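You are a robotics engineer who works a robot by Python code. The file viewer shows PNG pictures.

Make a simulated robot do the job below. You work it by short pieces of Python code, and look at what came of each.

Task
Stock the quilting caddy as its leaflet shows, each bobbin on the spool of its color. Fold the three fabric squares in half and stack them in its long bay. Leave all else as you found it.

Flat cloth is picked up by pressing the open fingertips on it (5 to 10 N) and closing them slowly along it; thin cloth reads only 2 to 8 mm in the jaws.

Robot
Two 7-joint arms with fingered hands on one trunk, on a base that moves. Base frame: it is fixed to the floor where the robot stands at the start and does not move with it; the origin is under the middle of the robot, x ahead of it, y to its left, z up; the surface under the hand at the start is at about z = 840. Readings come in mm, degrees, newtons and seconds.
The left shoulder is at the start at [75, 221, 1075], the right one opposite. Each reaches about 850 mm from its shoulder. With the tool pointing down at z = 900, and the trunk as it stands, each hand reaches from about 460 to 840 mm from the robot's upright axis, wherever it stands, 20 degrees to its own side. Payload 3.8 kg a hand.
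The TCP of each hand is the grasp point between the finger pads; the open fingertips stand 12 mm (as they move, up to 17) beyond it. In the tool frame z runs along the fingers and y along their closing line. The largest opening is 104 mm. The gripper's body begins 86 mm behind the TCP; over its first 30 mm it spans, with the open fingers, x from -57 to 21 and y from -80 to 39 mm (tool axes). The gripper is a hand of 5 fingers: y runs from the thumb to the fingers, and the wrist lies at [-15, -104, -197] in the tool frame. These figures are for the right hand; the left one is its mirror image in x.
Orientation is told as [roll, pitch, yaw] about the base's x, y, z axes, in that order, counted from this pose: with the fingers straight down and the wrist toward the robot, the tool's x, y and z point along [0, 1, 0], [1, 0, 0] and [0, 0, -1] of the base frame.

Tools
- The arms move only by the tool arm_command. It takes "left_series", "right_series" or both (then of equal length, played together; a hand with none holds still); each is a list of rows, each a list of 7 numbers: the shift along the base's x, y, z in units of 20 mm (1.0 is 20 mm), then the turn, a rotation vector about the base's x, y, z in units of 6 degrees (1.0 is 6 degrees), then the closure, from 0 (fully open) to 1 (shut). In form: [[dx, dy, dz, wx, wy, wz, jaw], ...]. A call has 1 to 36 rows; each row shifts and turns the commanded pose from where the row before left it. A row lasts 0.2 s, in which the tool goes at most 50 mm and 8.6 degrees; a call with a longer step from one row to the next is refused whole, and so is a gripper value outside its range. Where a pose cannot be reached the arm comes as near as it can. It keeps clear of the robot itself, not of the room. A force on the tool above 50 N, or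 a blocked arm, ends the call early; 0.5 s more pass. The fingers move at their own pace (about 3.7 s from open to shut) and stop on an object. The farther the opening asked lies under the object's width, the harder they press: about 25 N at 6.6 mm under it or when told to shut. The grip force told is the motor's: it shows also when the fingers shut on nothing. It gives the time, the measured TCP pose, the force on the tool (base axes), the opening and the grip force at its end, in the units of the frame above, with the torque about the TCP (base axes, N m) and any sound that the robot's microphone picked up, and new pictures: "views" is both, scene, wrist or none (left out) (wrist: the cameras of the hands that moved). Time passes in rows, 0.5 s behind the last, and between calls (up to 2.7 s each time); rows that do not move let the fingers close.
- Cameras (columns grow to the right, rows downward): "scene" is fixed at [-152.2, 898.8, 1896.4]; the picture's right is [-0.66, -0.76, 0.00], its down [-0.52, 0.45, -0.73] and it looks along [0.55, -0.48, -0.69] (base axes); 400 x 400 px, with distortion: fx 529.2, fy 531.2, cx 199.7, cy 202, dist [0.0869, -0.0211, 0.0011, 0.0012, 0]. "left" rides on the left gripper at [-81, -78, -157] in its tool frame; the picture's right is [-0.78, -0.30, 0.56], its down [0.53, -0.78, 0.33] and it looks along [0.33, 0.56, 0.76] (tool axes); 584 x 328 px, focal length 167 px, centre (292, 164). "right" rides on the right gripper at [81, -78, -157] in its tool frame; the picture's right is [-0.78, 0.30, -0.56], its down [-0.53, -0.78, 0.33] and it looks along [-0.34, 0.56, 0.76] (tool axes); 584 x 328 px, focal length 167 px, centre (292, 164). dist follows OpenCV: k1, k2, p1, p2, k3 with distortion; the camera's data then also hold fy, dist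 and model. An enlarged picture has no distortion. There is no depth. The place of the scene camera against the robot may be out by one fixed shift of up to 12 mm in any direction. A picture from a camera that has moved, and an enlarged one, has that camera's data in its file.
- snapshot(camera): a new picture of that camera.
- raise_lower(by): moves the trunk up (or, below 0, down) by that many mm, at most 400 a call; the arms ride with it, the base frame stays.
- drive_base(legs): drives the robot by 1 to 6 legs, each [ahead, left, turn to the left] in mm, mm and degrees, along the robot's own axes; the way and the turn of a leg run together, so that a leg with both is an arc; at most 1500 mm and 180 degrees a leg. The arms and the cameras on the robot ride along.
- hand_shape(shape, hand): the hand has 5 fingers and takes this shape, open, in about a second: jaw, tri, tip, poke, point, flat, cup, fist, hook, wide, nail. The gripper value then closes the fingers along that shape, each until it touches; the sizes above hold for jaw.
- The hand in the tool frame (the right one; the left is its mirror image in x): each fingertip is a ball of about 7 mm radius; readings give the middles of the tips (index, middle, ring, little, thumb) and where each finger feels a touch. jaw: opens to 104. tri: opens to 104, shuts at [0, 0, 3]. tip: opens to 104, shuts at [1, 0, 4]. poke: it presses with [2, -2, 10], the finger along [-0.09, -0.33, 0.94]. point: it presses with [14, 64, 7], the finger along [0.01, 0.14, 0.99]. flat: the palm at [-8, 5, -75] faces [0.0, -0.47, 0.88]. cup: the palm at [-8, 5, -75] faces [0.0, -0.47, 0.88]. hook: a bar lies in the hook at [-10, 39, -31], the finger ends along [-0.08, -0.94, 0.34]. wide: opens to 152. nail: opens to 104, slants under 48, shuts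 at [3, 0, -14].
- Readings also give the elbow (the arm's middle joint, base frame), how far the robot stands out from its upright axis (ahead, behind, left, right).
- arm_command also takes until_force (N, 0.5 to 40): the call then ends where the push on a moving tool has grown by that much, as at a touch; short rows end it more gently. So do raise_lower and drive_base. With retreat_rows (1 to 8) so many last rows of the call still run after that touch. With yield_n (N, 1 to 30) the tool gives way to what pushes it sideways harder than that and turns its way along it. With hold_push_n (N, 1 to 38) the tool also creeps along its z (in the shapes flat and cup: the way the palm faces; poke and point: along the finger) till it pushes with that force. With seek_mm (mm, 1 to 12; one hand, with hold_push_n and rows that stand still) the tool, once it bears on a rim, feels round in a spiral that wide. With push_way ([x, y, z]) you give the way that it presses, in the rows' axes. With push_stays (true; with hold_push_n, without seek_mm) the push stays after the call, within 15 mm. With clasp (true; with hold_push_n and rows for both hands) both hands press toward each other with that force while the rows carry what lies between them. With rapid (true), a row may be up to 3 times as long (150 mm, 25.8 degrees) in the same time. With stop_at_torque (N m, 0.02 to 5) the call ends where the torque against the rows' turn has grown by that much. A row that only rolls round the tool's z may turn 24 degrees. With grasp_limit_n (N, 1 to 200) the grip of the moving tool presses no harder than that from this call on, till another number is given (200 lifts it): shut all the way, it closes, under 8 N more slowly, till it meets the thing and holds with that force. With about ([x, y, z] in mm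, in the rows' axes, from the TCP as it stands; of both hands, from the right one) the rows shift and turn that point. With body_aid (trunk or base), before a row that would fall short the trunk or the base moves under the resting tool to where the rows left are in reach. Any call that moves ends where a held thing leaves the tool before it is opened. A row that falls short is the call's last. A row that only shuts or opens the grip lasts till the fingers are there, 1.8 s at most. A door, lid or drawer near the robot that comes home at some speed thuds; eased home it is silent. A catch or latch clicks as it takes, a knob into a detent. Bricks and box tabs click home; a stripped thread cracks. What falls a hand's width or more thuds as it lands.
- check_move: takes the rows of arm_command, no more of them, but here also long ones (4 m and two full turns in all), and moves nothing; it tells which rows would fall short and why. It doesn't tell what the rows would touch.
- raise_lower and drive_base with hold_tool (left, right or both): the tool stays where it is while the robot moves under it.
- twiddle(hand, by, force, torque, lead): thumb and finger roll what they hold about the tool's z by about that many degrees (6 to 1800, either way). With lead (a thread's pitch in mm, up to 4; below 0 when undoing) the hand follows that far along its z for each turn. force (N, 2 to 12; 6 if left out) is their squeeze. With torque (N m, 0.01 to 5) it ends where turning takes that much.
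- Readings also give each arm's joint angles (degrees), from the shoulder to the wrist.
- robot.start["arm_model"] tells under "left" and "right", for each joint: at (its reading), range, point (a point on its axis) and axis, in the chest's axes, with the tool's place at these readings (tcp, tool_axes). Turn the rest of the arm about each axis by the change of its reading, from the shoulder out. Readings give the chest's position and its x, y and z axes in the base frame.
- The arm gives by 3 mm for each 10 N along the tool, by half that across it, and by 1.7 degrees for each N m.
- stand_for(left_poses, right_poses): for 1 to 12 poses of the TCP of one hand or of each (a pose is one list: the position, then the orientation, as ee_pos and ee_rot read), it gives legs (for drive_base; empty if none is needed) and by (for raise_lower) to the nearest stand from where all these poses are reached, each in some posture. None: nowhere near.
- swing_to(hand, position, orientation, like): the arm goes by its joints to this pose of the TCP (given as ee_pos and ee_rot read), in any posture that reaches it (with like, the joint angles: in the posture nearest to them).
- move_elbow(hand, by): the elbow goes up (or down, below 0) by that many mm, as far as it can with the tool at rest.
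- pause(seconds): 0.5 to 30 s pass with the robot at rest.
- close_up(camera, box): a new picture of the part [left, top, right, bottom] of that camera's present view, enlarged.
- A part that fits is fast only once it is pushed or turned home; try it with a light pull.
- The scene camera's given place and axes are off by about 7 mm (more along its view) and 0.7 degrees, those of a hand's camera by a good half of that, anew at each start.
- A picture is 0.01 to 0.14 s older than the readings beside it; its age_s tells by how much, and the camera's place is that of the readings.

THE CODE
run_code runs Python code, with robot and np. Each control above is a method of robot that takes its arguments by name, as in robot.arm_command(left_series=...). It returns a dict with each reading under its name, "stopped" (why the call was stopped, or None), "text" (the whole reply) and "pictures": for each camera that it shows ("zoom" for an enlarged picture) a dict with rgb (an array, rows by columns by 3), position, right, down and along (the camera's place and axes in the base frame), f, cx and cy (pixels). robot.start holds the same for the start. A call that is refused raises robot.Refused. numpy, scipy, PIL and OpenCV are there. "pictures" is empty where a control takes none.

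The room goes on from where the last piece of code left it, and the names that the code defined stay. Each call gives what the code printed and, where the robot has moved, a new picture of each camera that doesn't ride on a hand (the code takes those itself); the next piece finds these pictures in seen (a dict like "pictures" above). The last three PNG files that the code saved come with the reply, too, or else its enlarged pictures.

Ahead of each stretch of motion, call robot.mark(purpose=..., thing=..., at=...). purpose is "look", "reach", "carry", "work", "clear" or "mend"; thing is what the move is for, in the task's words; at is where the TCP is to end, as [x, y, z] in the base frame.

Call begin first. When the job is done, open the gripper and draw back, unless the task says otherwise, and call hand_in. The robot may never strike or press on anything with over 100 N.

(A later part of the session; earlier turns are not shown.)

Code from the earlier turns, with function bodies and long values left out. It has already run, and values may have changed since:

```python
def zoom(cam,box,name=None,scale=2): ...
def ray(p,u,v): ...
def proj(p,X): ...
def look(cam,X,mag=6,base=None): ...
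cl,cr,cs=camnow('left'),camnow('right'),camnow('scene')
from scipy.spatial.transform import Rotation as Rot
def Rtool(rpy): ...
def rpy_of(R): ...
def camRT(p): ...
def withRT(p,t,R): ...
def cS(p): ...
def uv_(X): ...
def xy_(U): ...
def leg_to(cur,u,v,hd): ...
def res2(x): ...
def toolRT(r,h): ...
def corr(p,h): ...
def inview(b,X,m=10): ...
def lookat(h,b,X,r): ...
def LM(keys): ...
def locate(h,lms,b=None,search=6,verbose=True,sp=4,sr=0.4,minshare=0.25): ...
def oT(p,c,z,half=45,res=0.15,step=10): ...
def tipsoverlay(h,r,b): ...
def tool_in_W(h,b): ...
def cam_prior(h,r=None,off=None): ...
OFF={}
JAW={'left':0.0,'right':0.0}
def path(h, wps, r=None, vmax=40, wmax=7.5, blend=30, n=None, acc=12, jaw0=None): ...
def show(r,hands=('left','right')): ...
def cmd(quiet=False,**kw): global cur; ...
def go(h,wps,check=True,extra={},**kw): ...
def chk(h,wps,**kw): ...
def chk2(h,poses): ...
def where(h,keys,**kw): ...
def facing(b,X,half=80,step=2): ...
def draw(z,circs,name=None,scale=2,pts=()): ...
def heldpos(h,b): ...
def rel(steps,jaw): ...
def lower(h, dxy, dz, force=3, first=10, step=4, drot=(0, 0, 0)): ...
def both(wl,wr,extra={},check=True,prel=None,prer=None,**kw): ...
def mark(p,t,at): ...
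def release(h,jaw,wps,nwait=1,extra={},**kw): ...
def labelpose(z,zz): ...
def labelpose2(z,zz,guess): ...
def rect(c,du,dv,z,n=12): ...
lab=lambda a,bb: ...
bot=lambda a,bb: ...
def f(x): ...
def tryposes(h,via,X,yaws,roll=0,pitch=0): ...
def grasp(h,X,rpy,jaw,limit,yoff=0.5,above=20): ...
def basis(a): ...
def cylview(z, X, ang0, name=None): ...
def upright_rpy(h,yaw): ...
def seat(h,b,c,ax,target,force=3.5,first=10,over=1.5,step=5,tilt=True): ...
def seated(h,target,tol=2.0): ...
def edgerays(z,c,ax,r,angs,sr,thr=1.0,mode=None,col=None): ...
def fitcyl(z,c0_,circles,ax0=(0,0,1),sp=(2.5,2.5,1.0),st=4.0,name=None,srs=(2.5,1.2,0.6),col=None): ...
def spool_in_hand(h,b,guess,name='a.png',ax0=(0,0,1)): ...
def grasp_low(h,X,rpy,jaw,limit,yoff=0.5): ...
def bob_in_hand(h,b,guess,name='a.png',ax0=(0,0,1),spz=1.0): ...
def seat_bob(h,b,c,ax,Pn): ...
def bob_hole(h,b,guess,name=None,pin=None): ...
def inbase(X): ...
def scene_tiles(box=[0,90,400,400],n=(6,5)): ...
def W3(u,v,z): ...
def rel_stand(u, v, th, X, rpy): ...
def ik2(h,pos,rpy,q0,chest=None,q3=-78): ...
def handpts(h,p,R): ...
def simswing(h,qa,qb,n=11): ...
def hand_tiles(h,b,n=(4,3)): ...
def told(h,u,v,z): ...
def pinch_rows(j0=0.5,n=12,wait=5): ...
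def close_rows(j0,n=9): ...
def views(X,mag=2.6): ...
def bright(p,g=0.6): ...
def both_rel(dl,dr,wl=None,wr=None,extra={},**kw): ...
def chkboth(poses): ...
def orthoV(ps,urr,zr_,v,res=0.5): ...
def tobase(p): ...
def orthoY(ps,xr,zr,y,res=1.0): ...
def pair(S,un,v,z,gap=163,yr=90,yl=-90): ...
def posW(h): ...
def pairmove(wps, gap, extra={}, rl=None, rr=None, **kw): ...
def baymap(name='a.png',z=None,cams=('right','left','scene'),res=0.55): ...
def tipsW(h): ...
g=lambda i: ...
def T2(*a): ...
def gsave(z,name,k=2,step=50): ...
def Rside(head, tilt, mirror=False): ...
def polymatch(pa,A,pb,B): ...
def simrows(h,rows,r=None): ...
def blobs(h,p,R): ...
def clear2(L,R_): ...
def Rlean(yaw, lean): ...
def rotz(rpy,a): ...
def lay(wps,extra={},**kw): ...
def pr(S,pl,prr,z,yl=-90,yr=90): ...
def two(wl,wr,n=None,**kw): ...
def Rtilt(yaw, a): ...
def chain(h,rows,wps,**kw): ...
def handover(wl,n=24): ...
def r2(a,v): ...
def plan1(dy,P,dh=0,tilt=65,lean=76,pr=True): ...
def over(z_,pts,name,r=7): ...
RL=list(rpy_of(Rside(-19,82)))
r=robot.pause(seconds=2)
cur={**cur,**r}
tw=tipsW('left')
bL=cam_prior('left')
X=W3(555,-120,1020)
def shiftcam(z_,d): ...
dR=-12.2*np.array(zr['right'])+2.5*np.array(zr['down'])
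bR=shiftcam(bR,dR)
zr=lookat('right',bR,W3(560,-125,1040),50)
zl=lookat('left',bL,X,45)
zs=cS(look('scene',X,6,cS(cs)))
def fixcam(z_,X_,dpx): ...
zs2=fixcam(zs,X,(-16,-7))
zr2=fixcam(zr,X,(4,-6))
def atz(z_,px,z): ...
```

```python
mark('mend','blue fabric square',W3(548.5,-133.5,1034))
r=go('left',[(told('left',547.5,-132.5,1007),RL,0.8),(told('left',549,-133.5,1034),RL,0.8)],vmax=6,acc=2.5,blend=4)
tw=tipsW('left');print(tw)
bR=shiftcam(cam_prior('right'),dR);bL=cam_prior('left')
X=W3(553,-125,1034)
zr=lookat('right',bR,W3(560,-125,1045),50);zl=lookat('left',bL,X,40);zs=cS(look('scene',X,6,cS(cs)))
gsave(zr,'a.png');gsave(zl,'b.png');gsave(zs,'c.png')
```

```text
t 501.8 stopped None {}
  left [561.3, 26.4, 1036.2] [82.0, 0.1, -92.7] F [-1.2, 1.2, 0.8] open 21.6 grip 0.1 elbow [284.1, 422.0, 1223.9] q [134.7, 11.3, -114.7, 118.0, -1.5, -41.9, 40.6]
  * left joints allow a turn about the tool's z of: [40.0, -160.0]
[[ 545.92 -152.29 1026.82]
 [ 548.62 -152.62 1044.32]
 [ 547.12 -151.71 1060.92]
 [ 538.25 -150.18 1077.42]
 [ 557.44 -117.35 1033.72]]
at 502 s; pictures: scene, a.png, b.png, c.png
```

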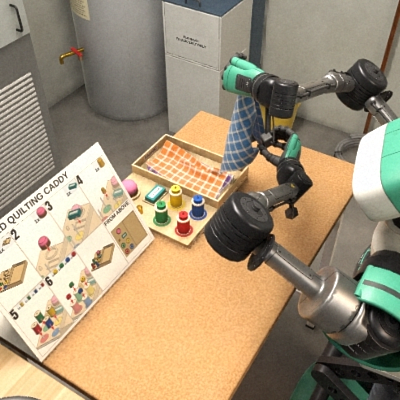

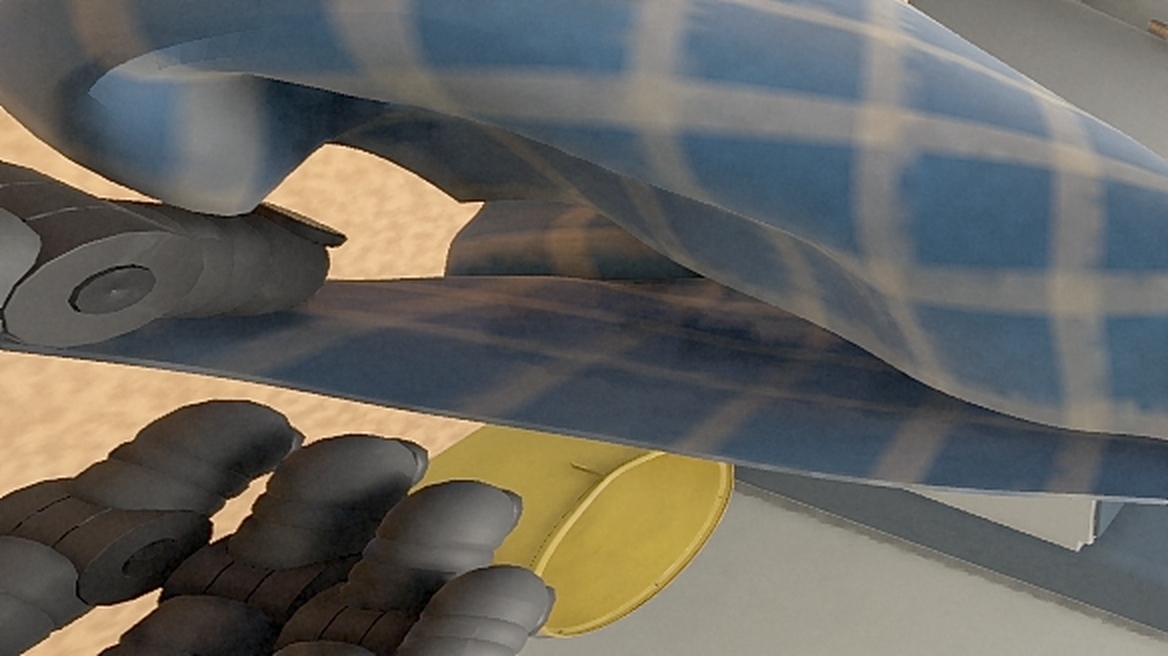

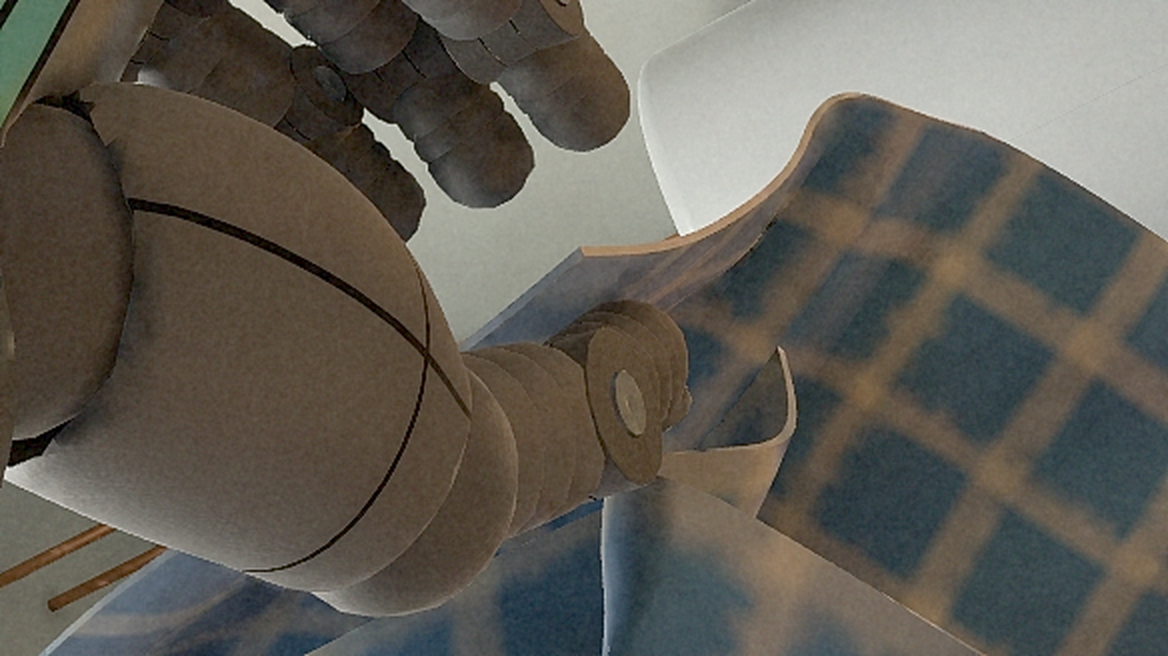

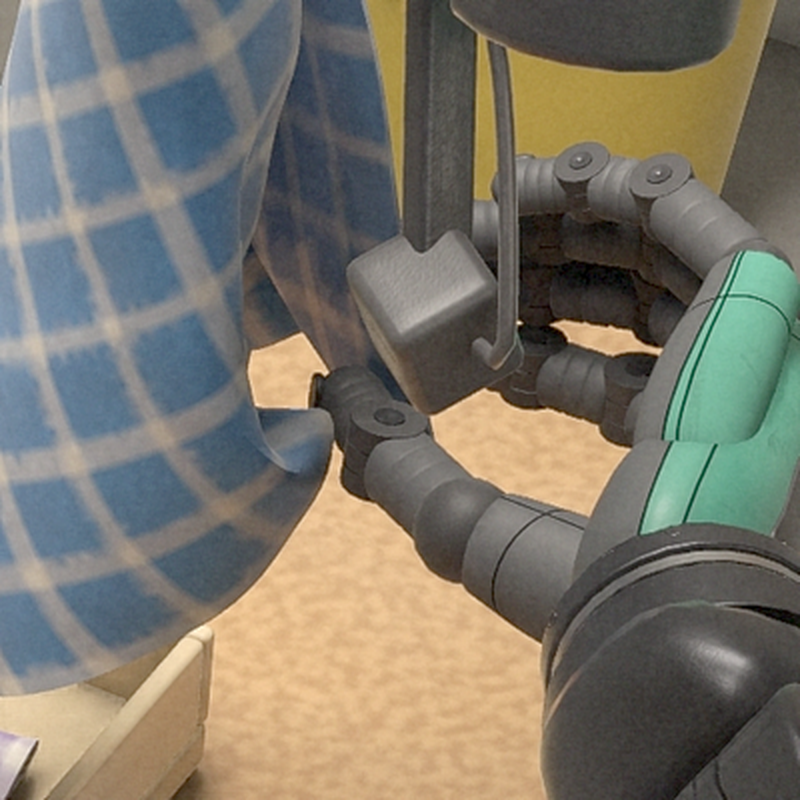

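```python
zr2=fixcam(zr,X,(4,-6))
print('corner');polymatch(zl,[(582,250),(520,298),(470,340)],zr2,[(-150,335),(0,348),(130,360),(300,392),(480,422),(700,455)])
print('bottom');polymatch(zl,[(582,250),(680,242),(760,200),(800,155)],zr2,[(-50,345),(100,320),(220,295),(330,280),(450,278),(700,280)])
t_,R_t=toolRT(cur,'left');print(posW('left'))
for p in((540,-118,1022),):print(R_t.T@(W3(*p)-t_-OFF['left']))
print([(proj(zr2,W3(*t))*2).round() for t in tw])
```

```text
corner
(582, 250) [-150.  335.] [ 528.9 -112.3 1024.1] 0.2
(520, 298) [ 69. 354.] [ 535.8 -116.  1035.6] 0.0
(470, 340) [163. 366.] [ 537.9 -115.5 1043.7] 0.0
bottom
(582, 250) [-13. 339.] [ 535.  -117.6 1026.6] 0.0
(680, 242) [226. 294.] [ 555.8 -130.2 1022. ] 0.0
(760, 200) [358. 280.] [ 572.8 -145.3 1014.8] 0.0
(800, 155) [335. 280.] [ 574.1 -150.6 1007.6] 0.0
[ 549.31 -133.8  1033.51]
[-13.36 -11.9  -12.19]
[array([247., 444.]), array([389., 474.]), array([486., 516.]), array([531., 596.]), array([285., 258.])]
at 502 s; pictures: none, as the robot has not moved
```

```python
mark('reach','blue fabric square',W3(545.5,-132.5,1036))
s_=xy_([-4,1.4,2.5])
r=cmd(left_series=rel([s_*0.5,s_*0.5],0.8)+rel([(0,0,0)]*4,1.0),grasp_limit_n=15)
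print(cur['left_fingertips'])
bR=shiftcam(cam_prior('right'),dR);bL=cam_prior('left')
X=W3(548,-130,1036)
zr=lookat('right',bR,W3(555,-125,1045),50);zl=lookat('left',bL,X,40);zs=cS(look('scene',X,4,cS(cs)))
gsave(zr,'a.png');gsave(zl,'b.png');gsave(zs,'c.png')
```

```text
t 505.3 stopped None {}
  left [557.1, 26.8, 1038.4] [82.0, 0.1, -92.7] F [-0.9, 1.4, 0.9] open 0.0 grip 14.5 elbow [281.9, 423.0, 1227.0] q [135.2, 11.6, -114.5, 118.8, -0.9, -42.3, 40.4]
  * left_mean force: [-1.0, 1.33, 0.98]
  * right_mean force: [-0.02, -0.07, -0.36]
  * left joints allow a turn about the tool's z of: [40.0, -160.0]
[[-6.9, 3.1, 3.7], [11.8, -0.2, 5.0], [28.3, -0.7, 1.3], [42.6, 1.1, -12.2], [-0.5, -7.4, 2.8]]
at 508 s; pictures: scene, a.png, b.png, c.png
```

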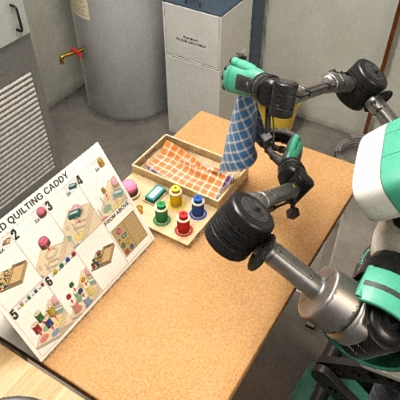

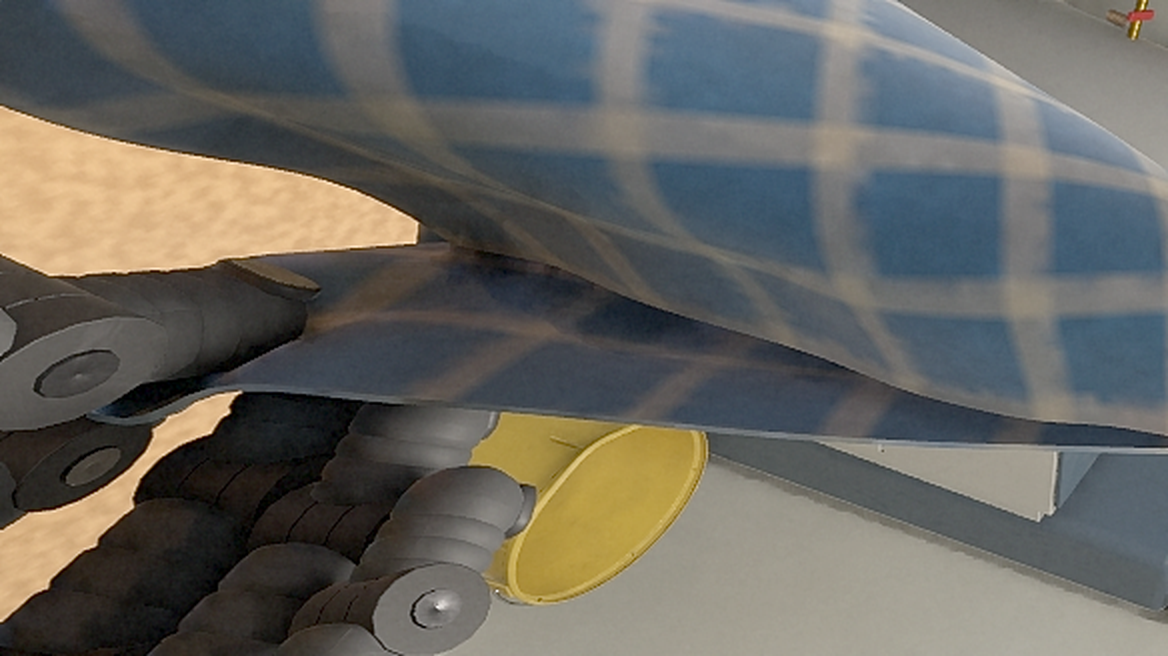

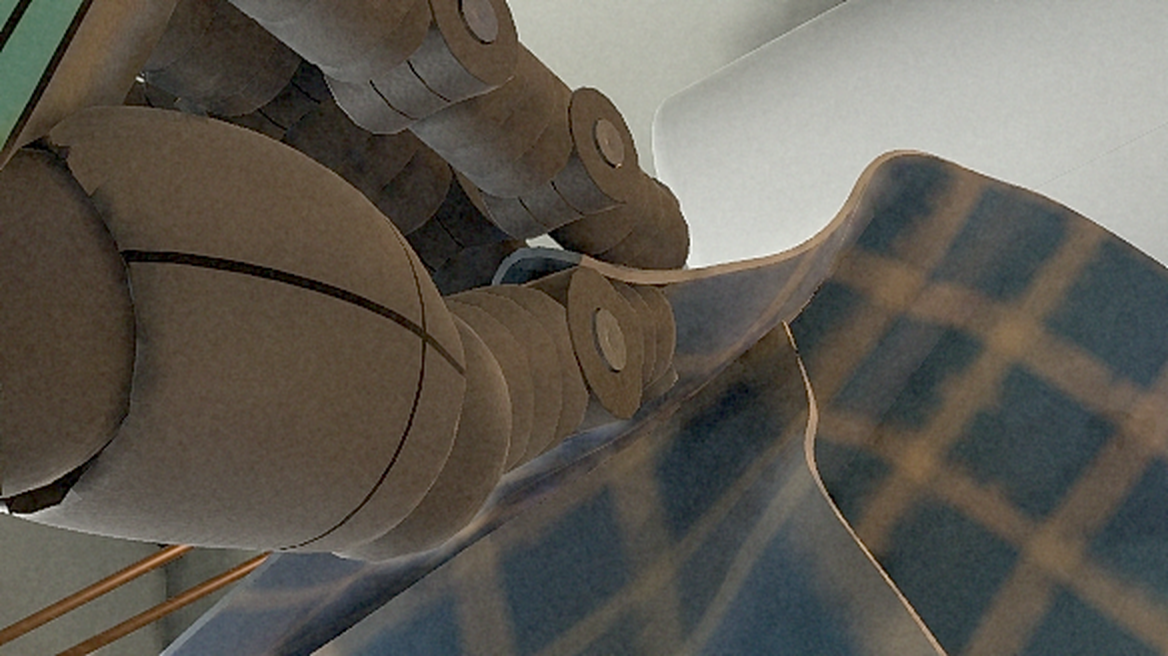

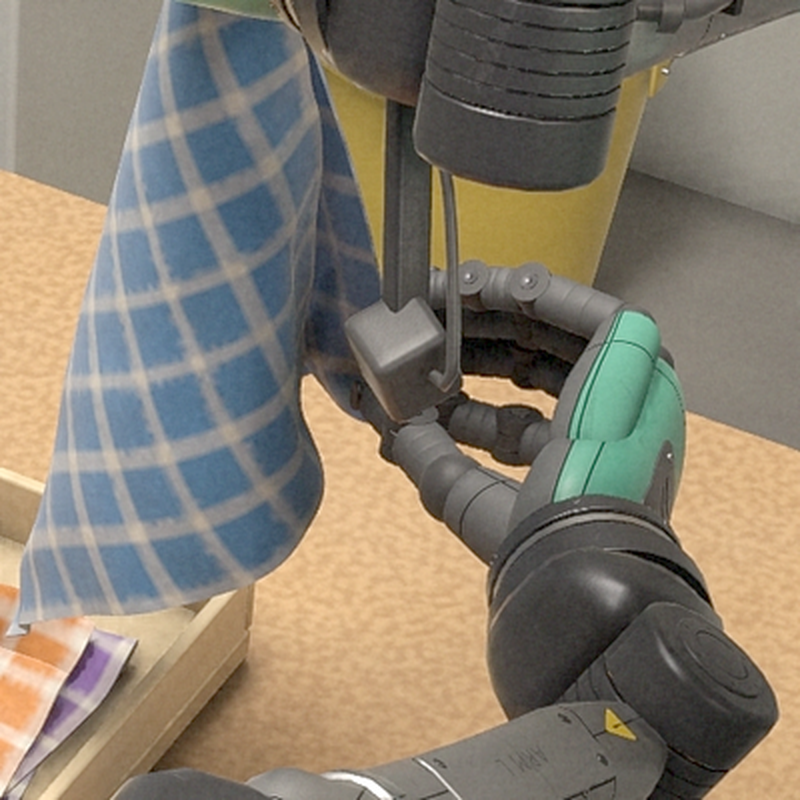

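```python
def RS(h,t): return list(rpy_of(Rside(h,t)))
def Rinv(th,lean): return rotz(Rlean(90,lean),th)
wl=[(told('left',505,-92,1068),RS(-15,62),1.0),(told('left',475,-52,1135),RS(5,32),1.0),(told('left',495,-40,1180),RS(30,10),1.0)]
wr=[(told('right',635,-150,1190),Rinv(-55,52),1.0),(told('right',600,-188,1125),Rinv(-68,22),1.0),(told('right',540,-175,1058),Rinv(-80,0),1.0)]
def two_sync(wl,wr,ns,smooth=2):
    # waypoints reached at the same rows; eased by smoothing
    out=[]
    for h,w in(('left',wl),('right',wr)):
        p0,R0=toolRT(cur,h);Y=[np.r_[p0,0,0,0,JAW[h]]];Rs=[R0]+[Rtool(x[1]) for x in w]
        T=np.r_[0,np.cumsum(ns)];tt=np.arange(T[-1]+1)
        P=np.array([p0]+[x[0] for x in w]);J=np.array([JAW[h]]+[x[2] for x in w])
        Ps=np.stack([np.interp(tt,T,P[:,k]) for k in range(3)],-1);Js=np.interp(tt,T,J)
        from scipy.spatial.transform import Slerp
        Rr=Slerp(T,Rot.from_matrix(np.array(Rs)))(tt)
        dP=np.diff(Ps,axis=0);dW=np.degrees((Rr[1:]*Rr[:-1].inv()).as_rotvec())
        k=np.ones(2*smooth+1)/(2*smooth+1)
        dP=np.stack([np.convolve(dP[:,i],k) for i in range(3)],-1);dW=np.stack([np.convolve(dW[:,i],k) for i in range(3)],-1)
        Js=np.r_[[Js[0]]*smooth,Js[1:],[Js[-1]]*smooth]
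        # mend the small end error of the turn
        for it in range(3):
            Rc=Rot.from_matrix(R0)
            for x in dW: Rc=Rot.from_rotvec(np.radians(x))*Rc
            e=np.degrees((Rot.from_matrix(Rs[-1])*Rc.inv()).as_rotvec());m=min(6,len(dW));dW[-m:]+=e/m
        out.append([[float(x) for x in np.r_[a/20,b/6,j]] for a,b,j in zip(dP,dW,Js)])
    L,R_=out;c=clear2(L,R_);t=robot.check_move(left_series=L,right_series=R_)['text']
    print(len(L),'clear',[x[0] for x in c][::2],'gap',[x[1] for x in c][::2],t[:300].split('\n')[0])
    return L,R_,t.startswith('every')
L,R_,ok=two_sync(wl,wr,[7,7,7])
```

```text
25 clear [80, 75, 66, 52, 34, 21, 10, -10, -25, -30, -16, 11, 24] gap [217, 210, 198, 187, 181, 175, 168, 171, 174, 174, 172, 178, 184] every row is in reach
at 512 s; pictures: scene
```

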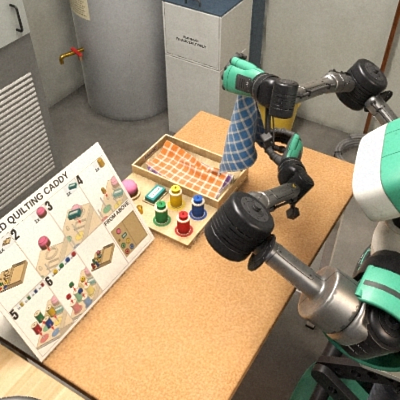

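```python
for a1,a2,a3 in((-42,-42,-62),(-38,-35,-55),(-45,-50,-65)):
    wl=[(told('left',512,-85,1060),RS(-15,66),1.0),(told('left',485,-35,1130),RS(5,34),1.0),(told('left',497,-35,1180),RS(32,10),1.0)]
    wr=[(told('right',632,-165,1185),Rinv(a1,52),1.0),(told('right',590,-195,1120),Rinv(a2,22),1.0),(told('right',535,-178,1062),Rinv(a3,0),1.0)]
    L,R_,ok=two_sync(wl,wr,[7,7,7])
```

```text
25 clear [80, 74, 66, 47, 45, 36, 30, 35, 43, 46, 50, 60, 69] gap [217, 210, 198, 187, 183, 178, 173, 177, 181, 181, 178, 182, 186] every row is in reach
25 clear [80, 74, 65, 47, 46, 41, 41, 51, 61, 64, 64, 71, 78] gap [217, 210, 198, 187, 183, 178, 173, 177, 181, 181, 178, 182, 186] every row is in reach
25 clear [80, 75, 67, 48, 43, 32, 20, 19, 24, 29, 38, 53, 63] gap [217, 210, 198, 187, 183, 178, 173, 177, 181, 181, 178, 182, 186] every row is in reach
at 516 s; pictures: scene
```

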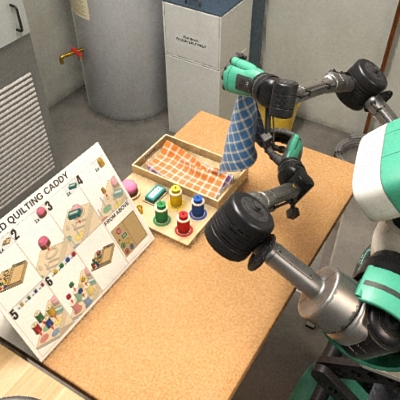

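```python
wl=[(told('left',512,-85,1060),RS(-15,66),1.0),(told('left',485,-35,1130),RS(5,34),1.0),(told('left',497,-35,1180),RS(32,10),1.0)]
wr=[(told('right',632,-165,1185),Rinv(-42,52),1.0),(told('right',590,-195,1120),Rinv(-42,22),1.0),(told('right',533,-176,1062),Rinv(-68,0),1.0)]
L,R_,ok=two_sync(wl,wr,[7,7,7])
if ok:
    mark('mend','blue fabric square',W3(497,-35,1180))
    r=cmd(left_series=L,right_series=R_)
    print(posW('left'),posW('right'),cur['left_fingertips'],cur['right_fingertips'])
```

```text
25 clear [80, 74, 66, 47, 45, 36, 30, 35, 41, 42, 42, 51, 58] gap [217, 210, 198, 187, 183, 178, 173, 177, 181, 180, 177, 180, 184] every row is in reach
t 524.6 stopped None {}
  left [482.5, 105.0, 1181.2] [9.6, 0.2, -41.9] F [2.0, -4.8, -4.3] open 0.0 grip 14.9 elbow [214.8, 426.1, 1299.1] q [152.4, 16.4, -94.1, 89.3, 118.3, -67.6, 16.6]
  right [560.9, -22.2, 1064.7] [0.2, -0.2, 38.0] F [-1.5, 5.4, 4.6] open 0.0 grip 17.9 elbow [342.2, -342.0, 1093.1] q [100.3, 75.4, -53.8, 119.5, 92.0, -85.3, 23.2]
  * left joints allow a turn about the tool's z of: [90.0, -90.0]
  * right joints allow a turn about the tool's z of: [70.0, -140.0]
[ 495.67  -36.28 1178.51] [ 532.36 -174.34 1063.79] [[-6.9, 1.4, 3.9], [12.1, 3.4, 7.0], [28.3, -0.7, 1.3], [42.6, 1.1, -12.2], [0.8, -7.5, 3.0]] [[12.1, 1.0, 4.9], [-10.3, 4.6, 4.9], [-26.7, 0.0, -0.1], [-43.5, 0.7, -12.0], [-0.1, -0.6, 2.6]]
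at 525 s; pictures: scene
```

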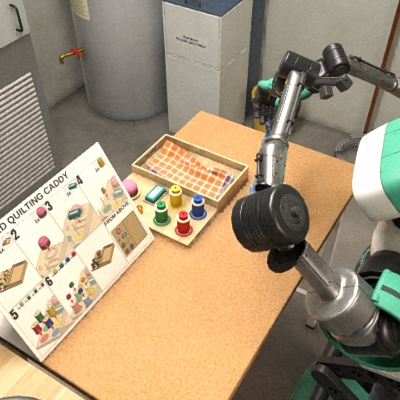

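```python
bR=cam_prior('right');bL=cam_prior('left')
X=W3(510,-100,1020)
zs=cS(look('scene',X,2.5,cS(cs)))
gsave(bR,'a.png');gsave(bL,'b.png');gsave(zs,'c.png')
print(uv_(np.array(bR['position'])),uv_(np.array(bL['position'])))
```

```text
[ 427.69 -131.5  1220.15] [ 361.36  -29.08 1326.65]
at 527 s; pictures: a.png, b.png, c.png
```

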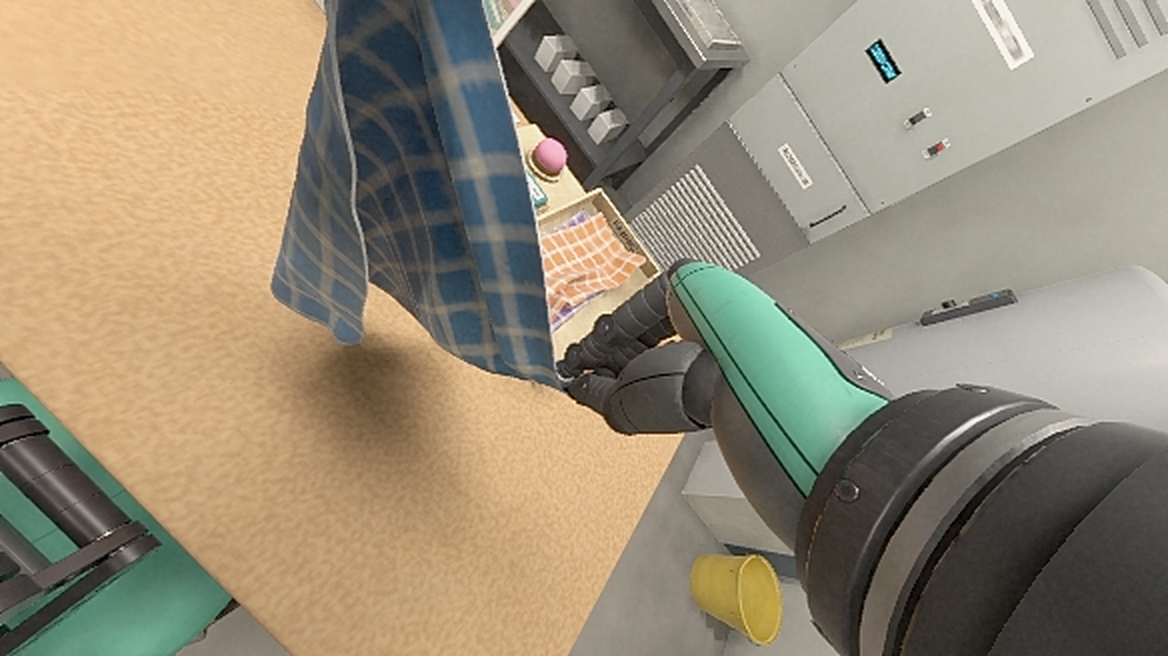

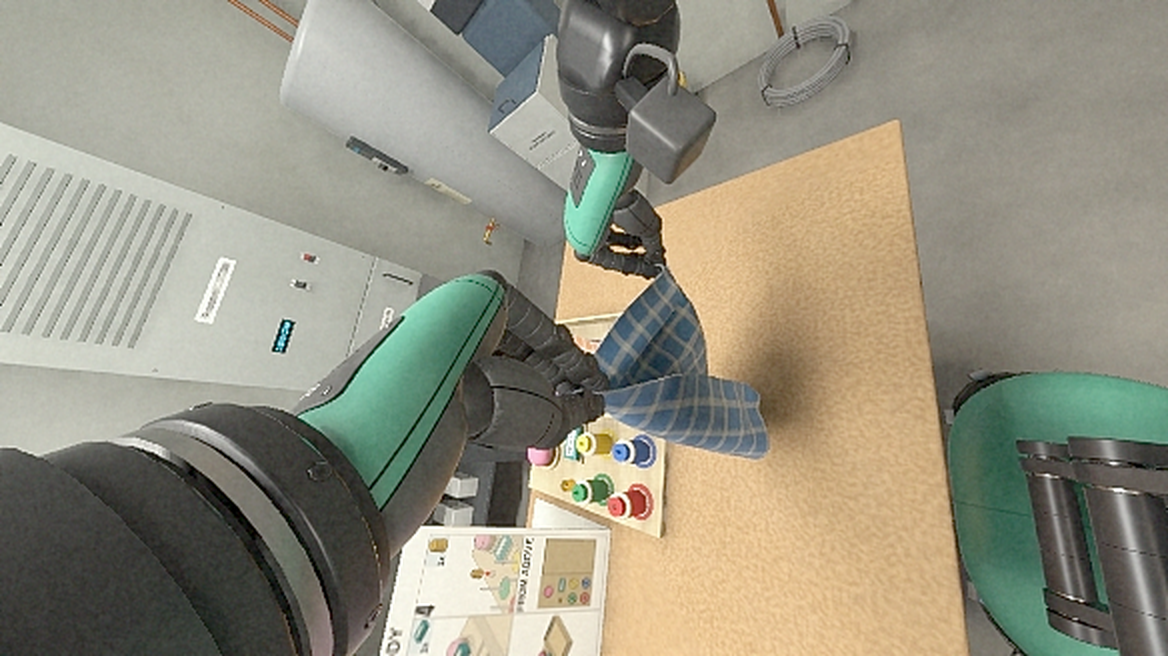

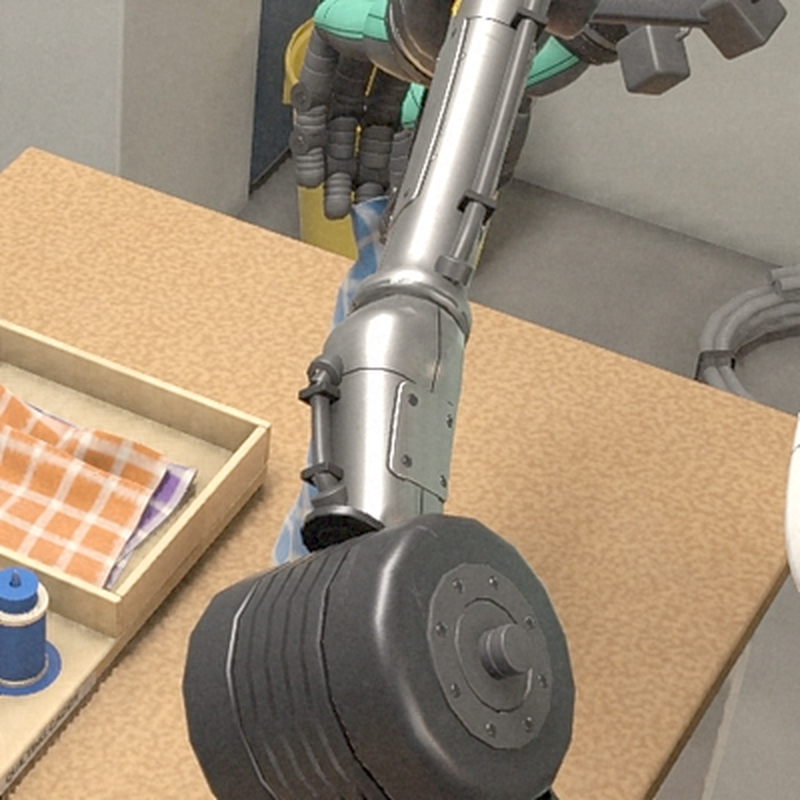

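```python
zr=lookat('right',bR,W3(532,-165,1060),45);zl=lookat('left',bL,W3(500,-90,1080),90)
zr3=withRT(zoom('right',[60,0,380,180]),*camRT(bR))
gsave(zr,'a.png');gsave(zl,'b.png');gsave(zr3,'c.png')
```

```text
at 532 s; pictures: a.png, b.png, c.png
```

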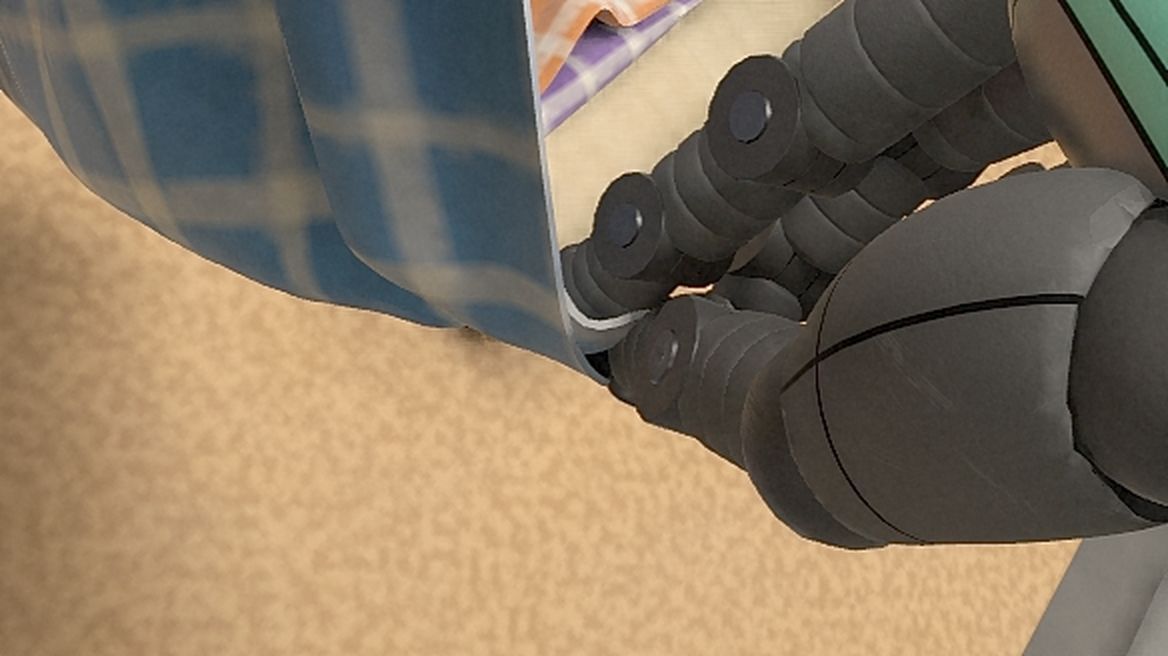

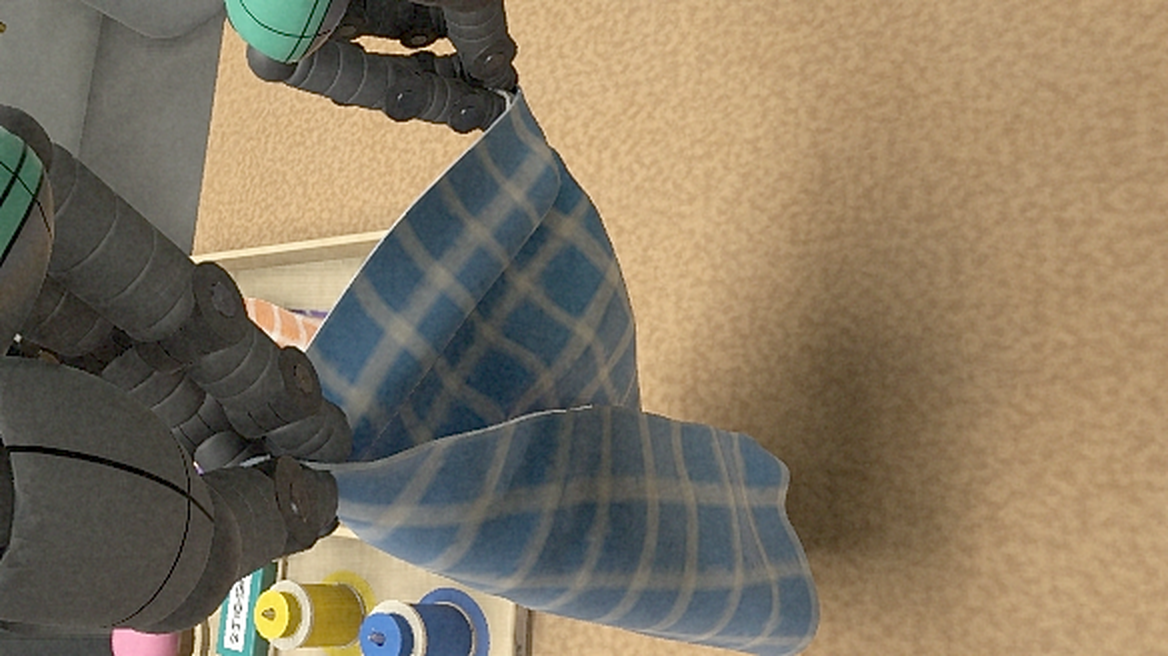

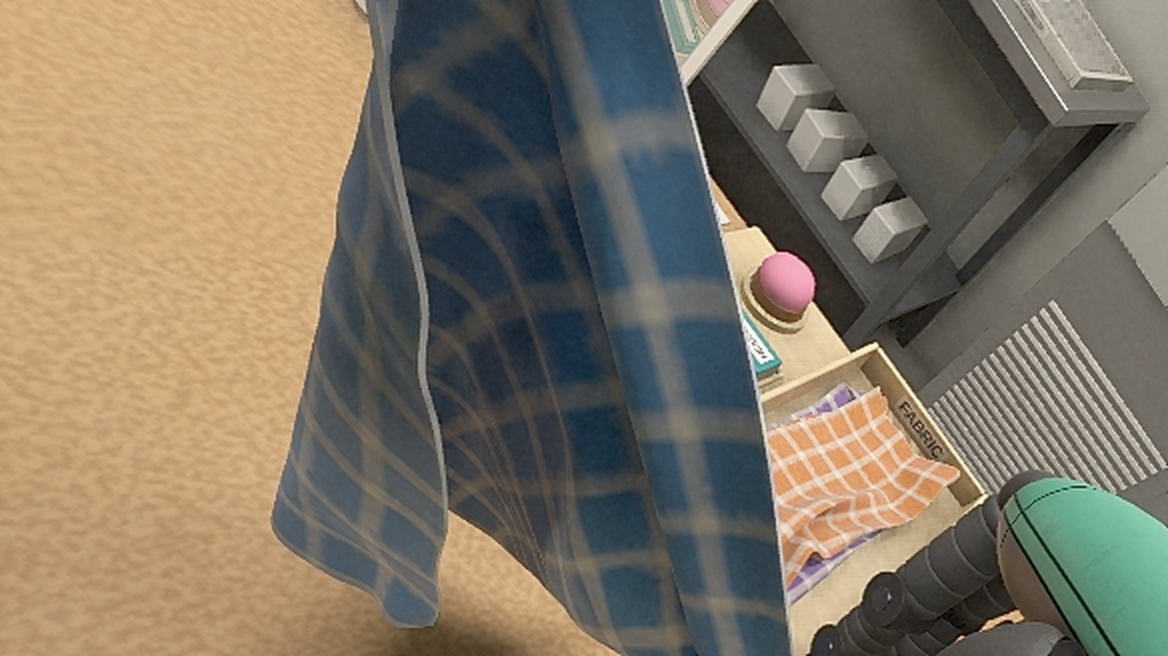

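```python
R0_=Rinv(-68,0)
rows=path('right',[(told('right',522,-152,1055),R0_,1.0)],vmax=8,acc=4)+rel([(0,0,0)]*2,0.65)
rows=chain('right',rows,[(told('right',524,-200,1060),RS(105,15),0.65),(told('right',505,-205,990),RS(82,68),0.72)],vmax=16,acc=5,blend=20)
L=rel([(0,0,0)]*len(rows),1.0);c=clear2(L,rows);t=robot.check_move(right_series=rows)['text'].split('\n')[0];print(len(rows),min(x[0] for x in c),t)
if t.startswith('every'):
    mark('mend','blue fabric square',W3(505,-205,990))
    r=cmd(right_series=rows)
    print(cur['left_ft_force'],cur['left_fingertips'])
    bR=cam_prior('right');bL=cam_prior('left')
    X=W3(500,-70,1000)
    zs=cS(look('scene',X,3,cS(cs)));zr=lookat('right',bR,X,110);zl=lookat('left',bL,X,110)
    gsave(zr,'a.png');gsave(zl,'b.png');gsave(zs,'c.png')
```

```text
22 53 every row is in reach
t 537.9 stopped None {}
  right [544.3, -60.8, 989.7] [67.4, 0.0, 8.6] F [0.0, -0.3, 0.1] open 30.3 grip 0.0 elbow [169.1, -396.2, 1081.8] q [99.6, 112.4, -92.5, 125.5, 151.9, -32.0, 5.7]
  * right joints allow a turn about the tool's z of: [150.0, -50.0]
[0.4, 0.7, 0.6] [[-6.9, 1.4, 3.9], [11.9, 1.0, 5.3], [28.8, -1.5, -0.5], [42.6, 1.1, -12.2], [0.8, -7.5, 3.0]]
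at 541 s; pictures: scene, a.png, b.png, c.png
```

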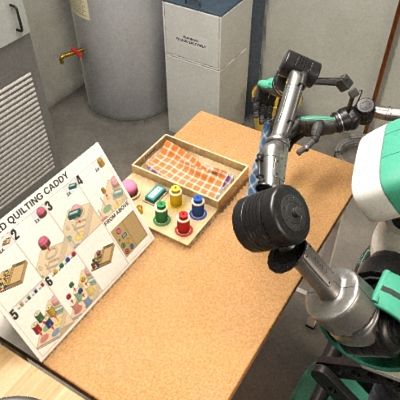

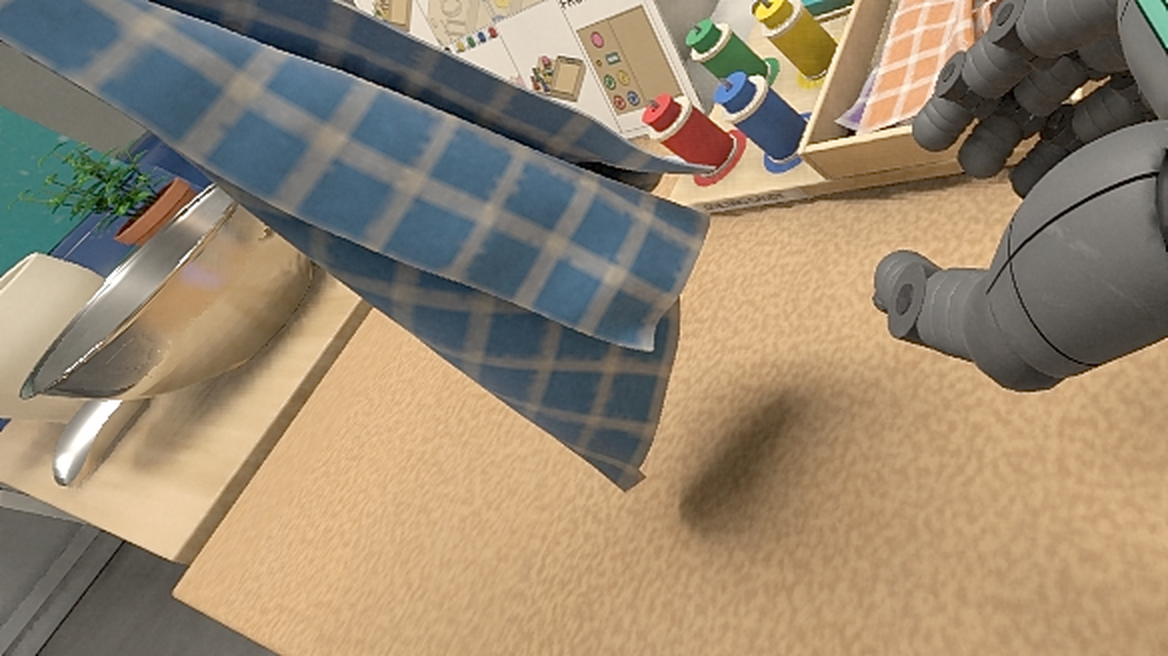

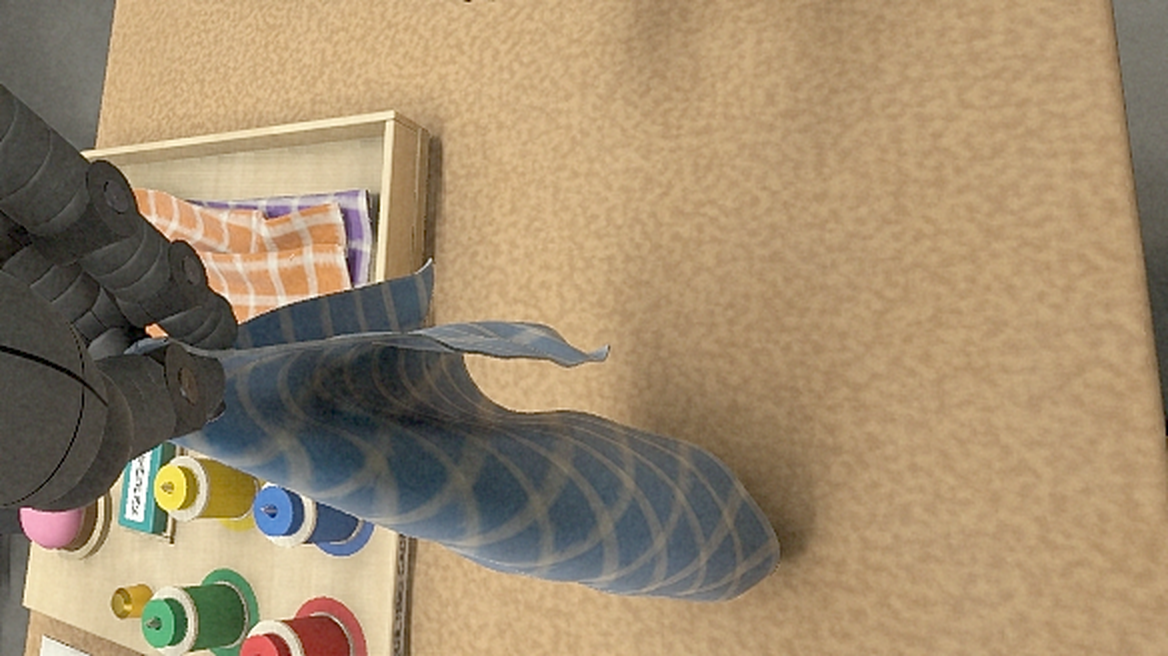

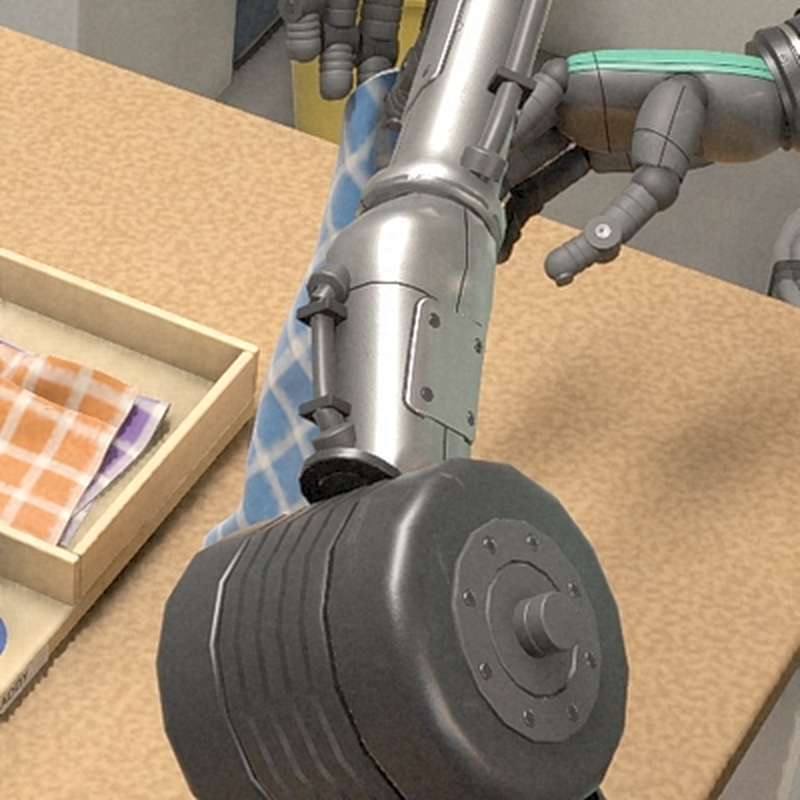

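```python
r=robot.pause(seconds=2);cur={**cur,**r}
bR=cam_prior('right');bL=cam_prior('left')
print('D2');T2((zl,608,348),(zr,652,350));print('D0');T2((zl,432,260),(zr,718,172));print('D1');T2((zl,760,570),(zr,635,485))
X=W3(535,-90,985)
zs=cS(look('scene',X,5,cS(cs)));zr=lookat('right',bR,X,60);zl=lookat('left',bL,X,60)
gsave(zr,'a.png');gsave(zl,'b.png');gsave(zs,'c.png')
print(uv_(np.array(bR['position'])),uv_(np.array(bL['position'])))
```

```text
D2
[485.34 -59.06 948.51] ([0.816421394974466, 0.816421394974622],)
D0
[545.25 -88.53 975.25] ([1.8698005021170379, 1.8698005021170052],)
D1
[452.91  18.97 871.91] ([0.12817542174160554, 0.12817542174163055],)
[ 410.06 -309.28 1121.82] [ 361.18  -28.69 1327.15]
at 546 s; pictures: scene, a.png, b.png, c.png
```

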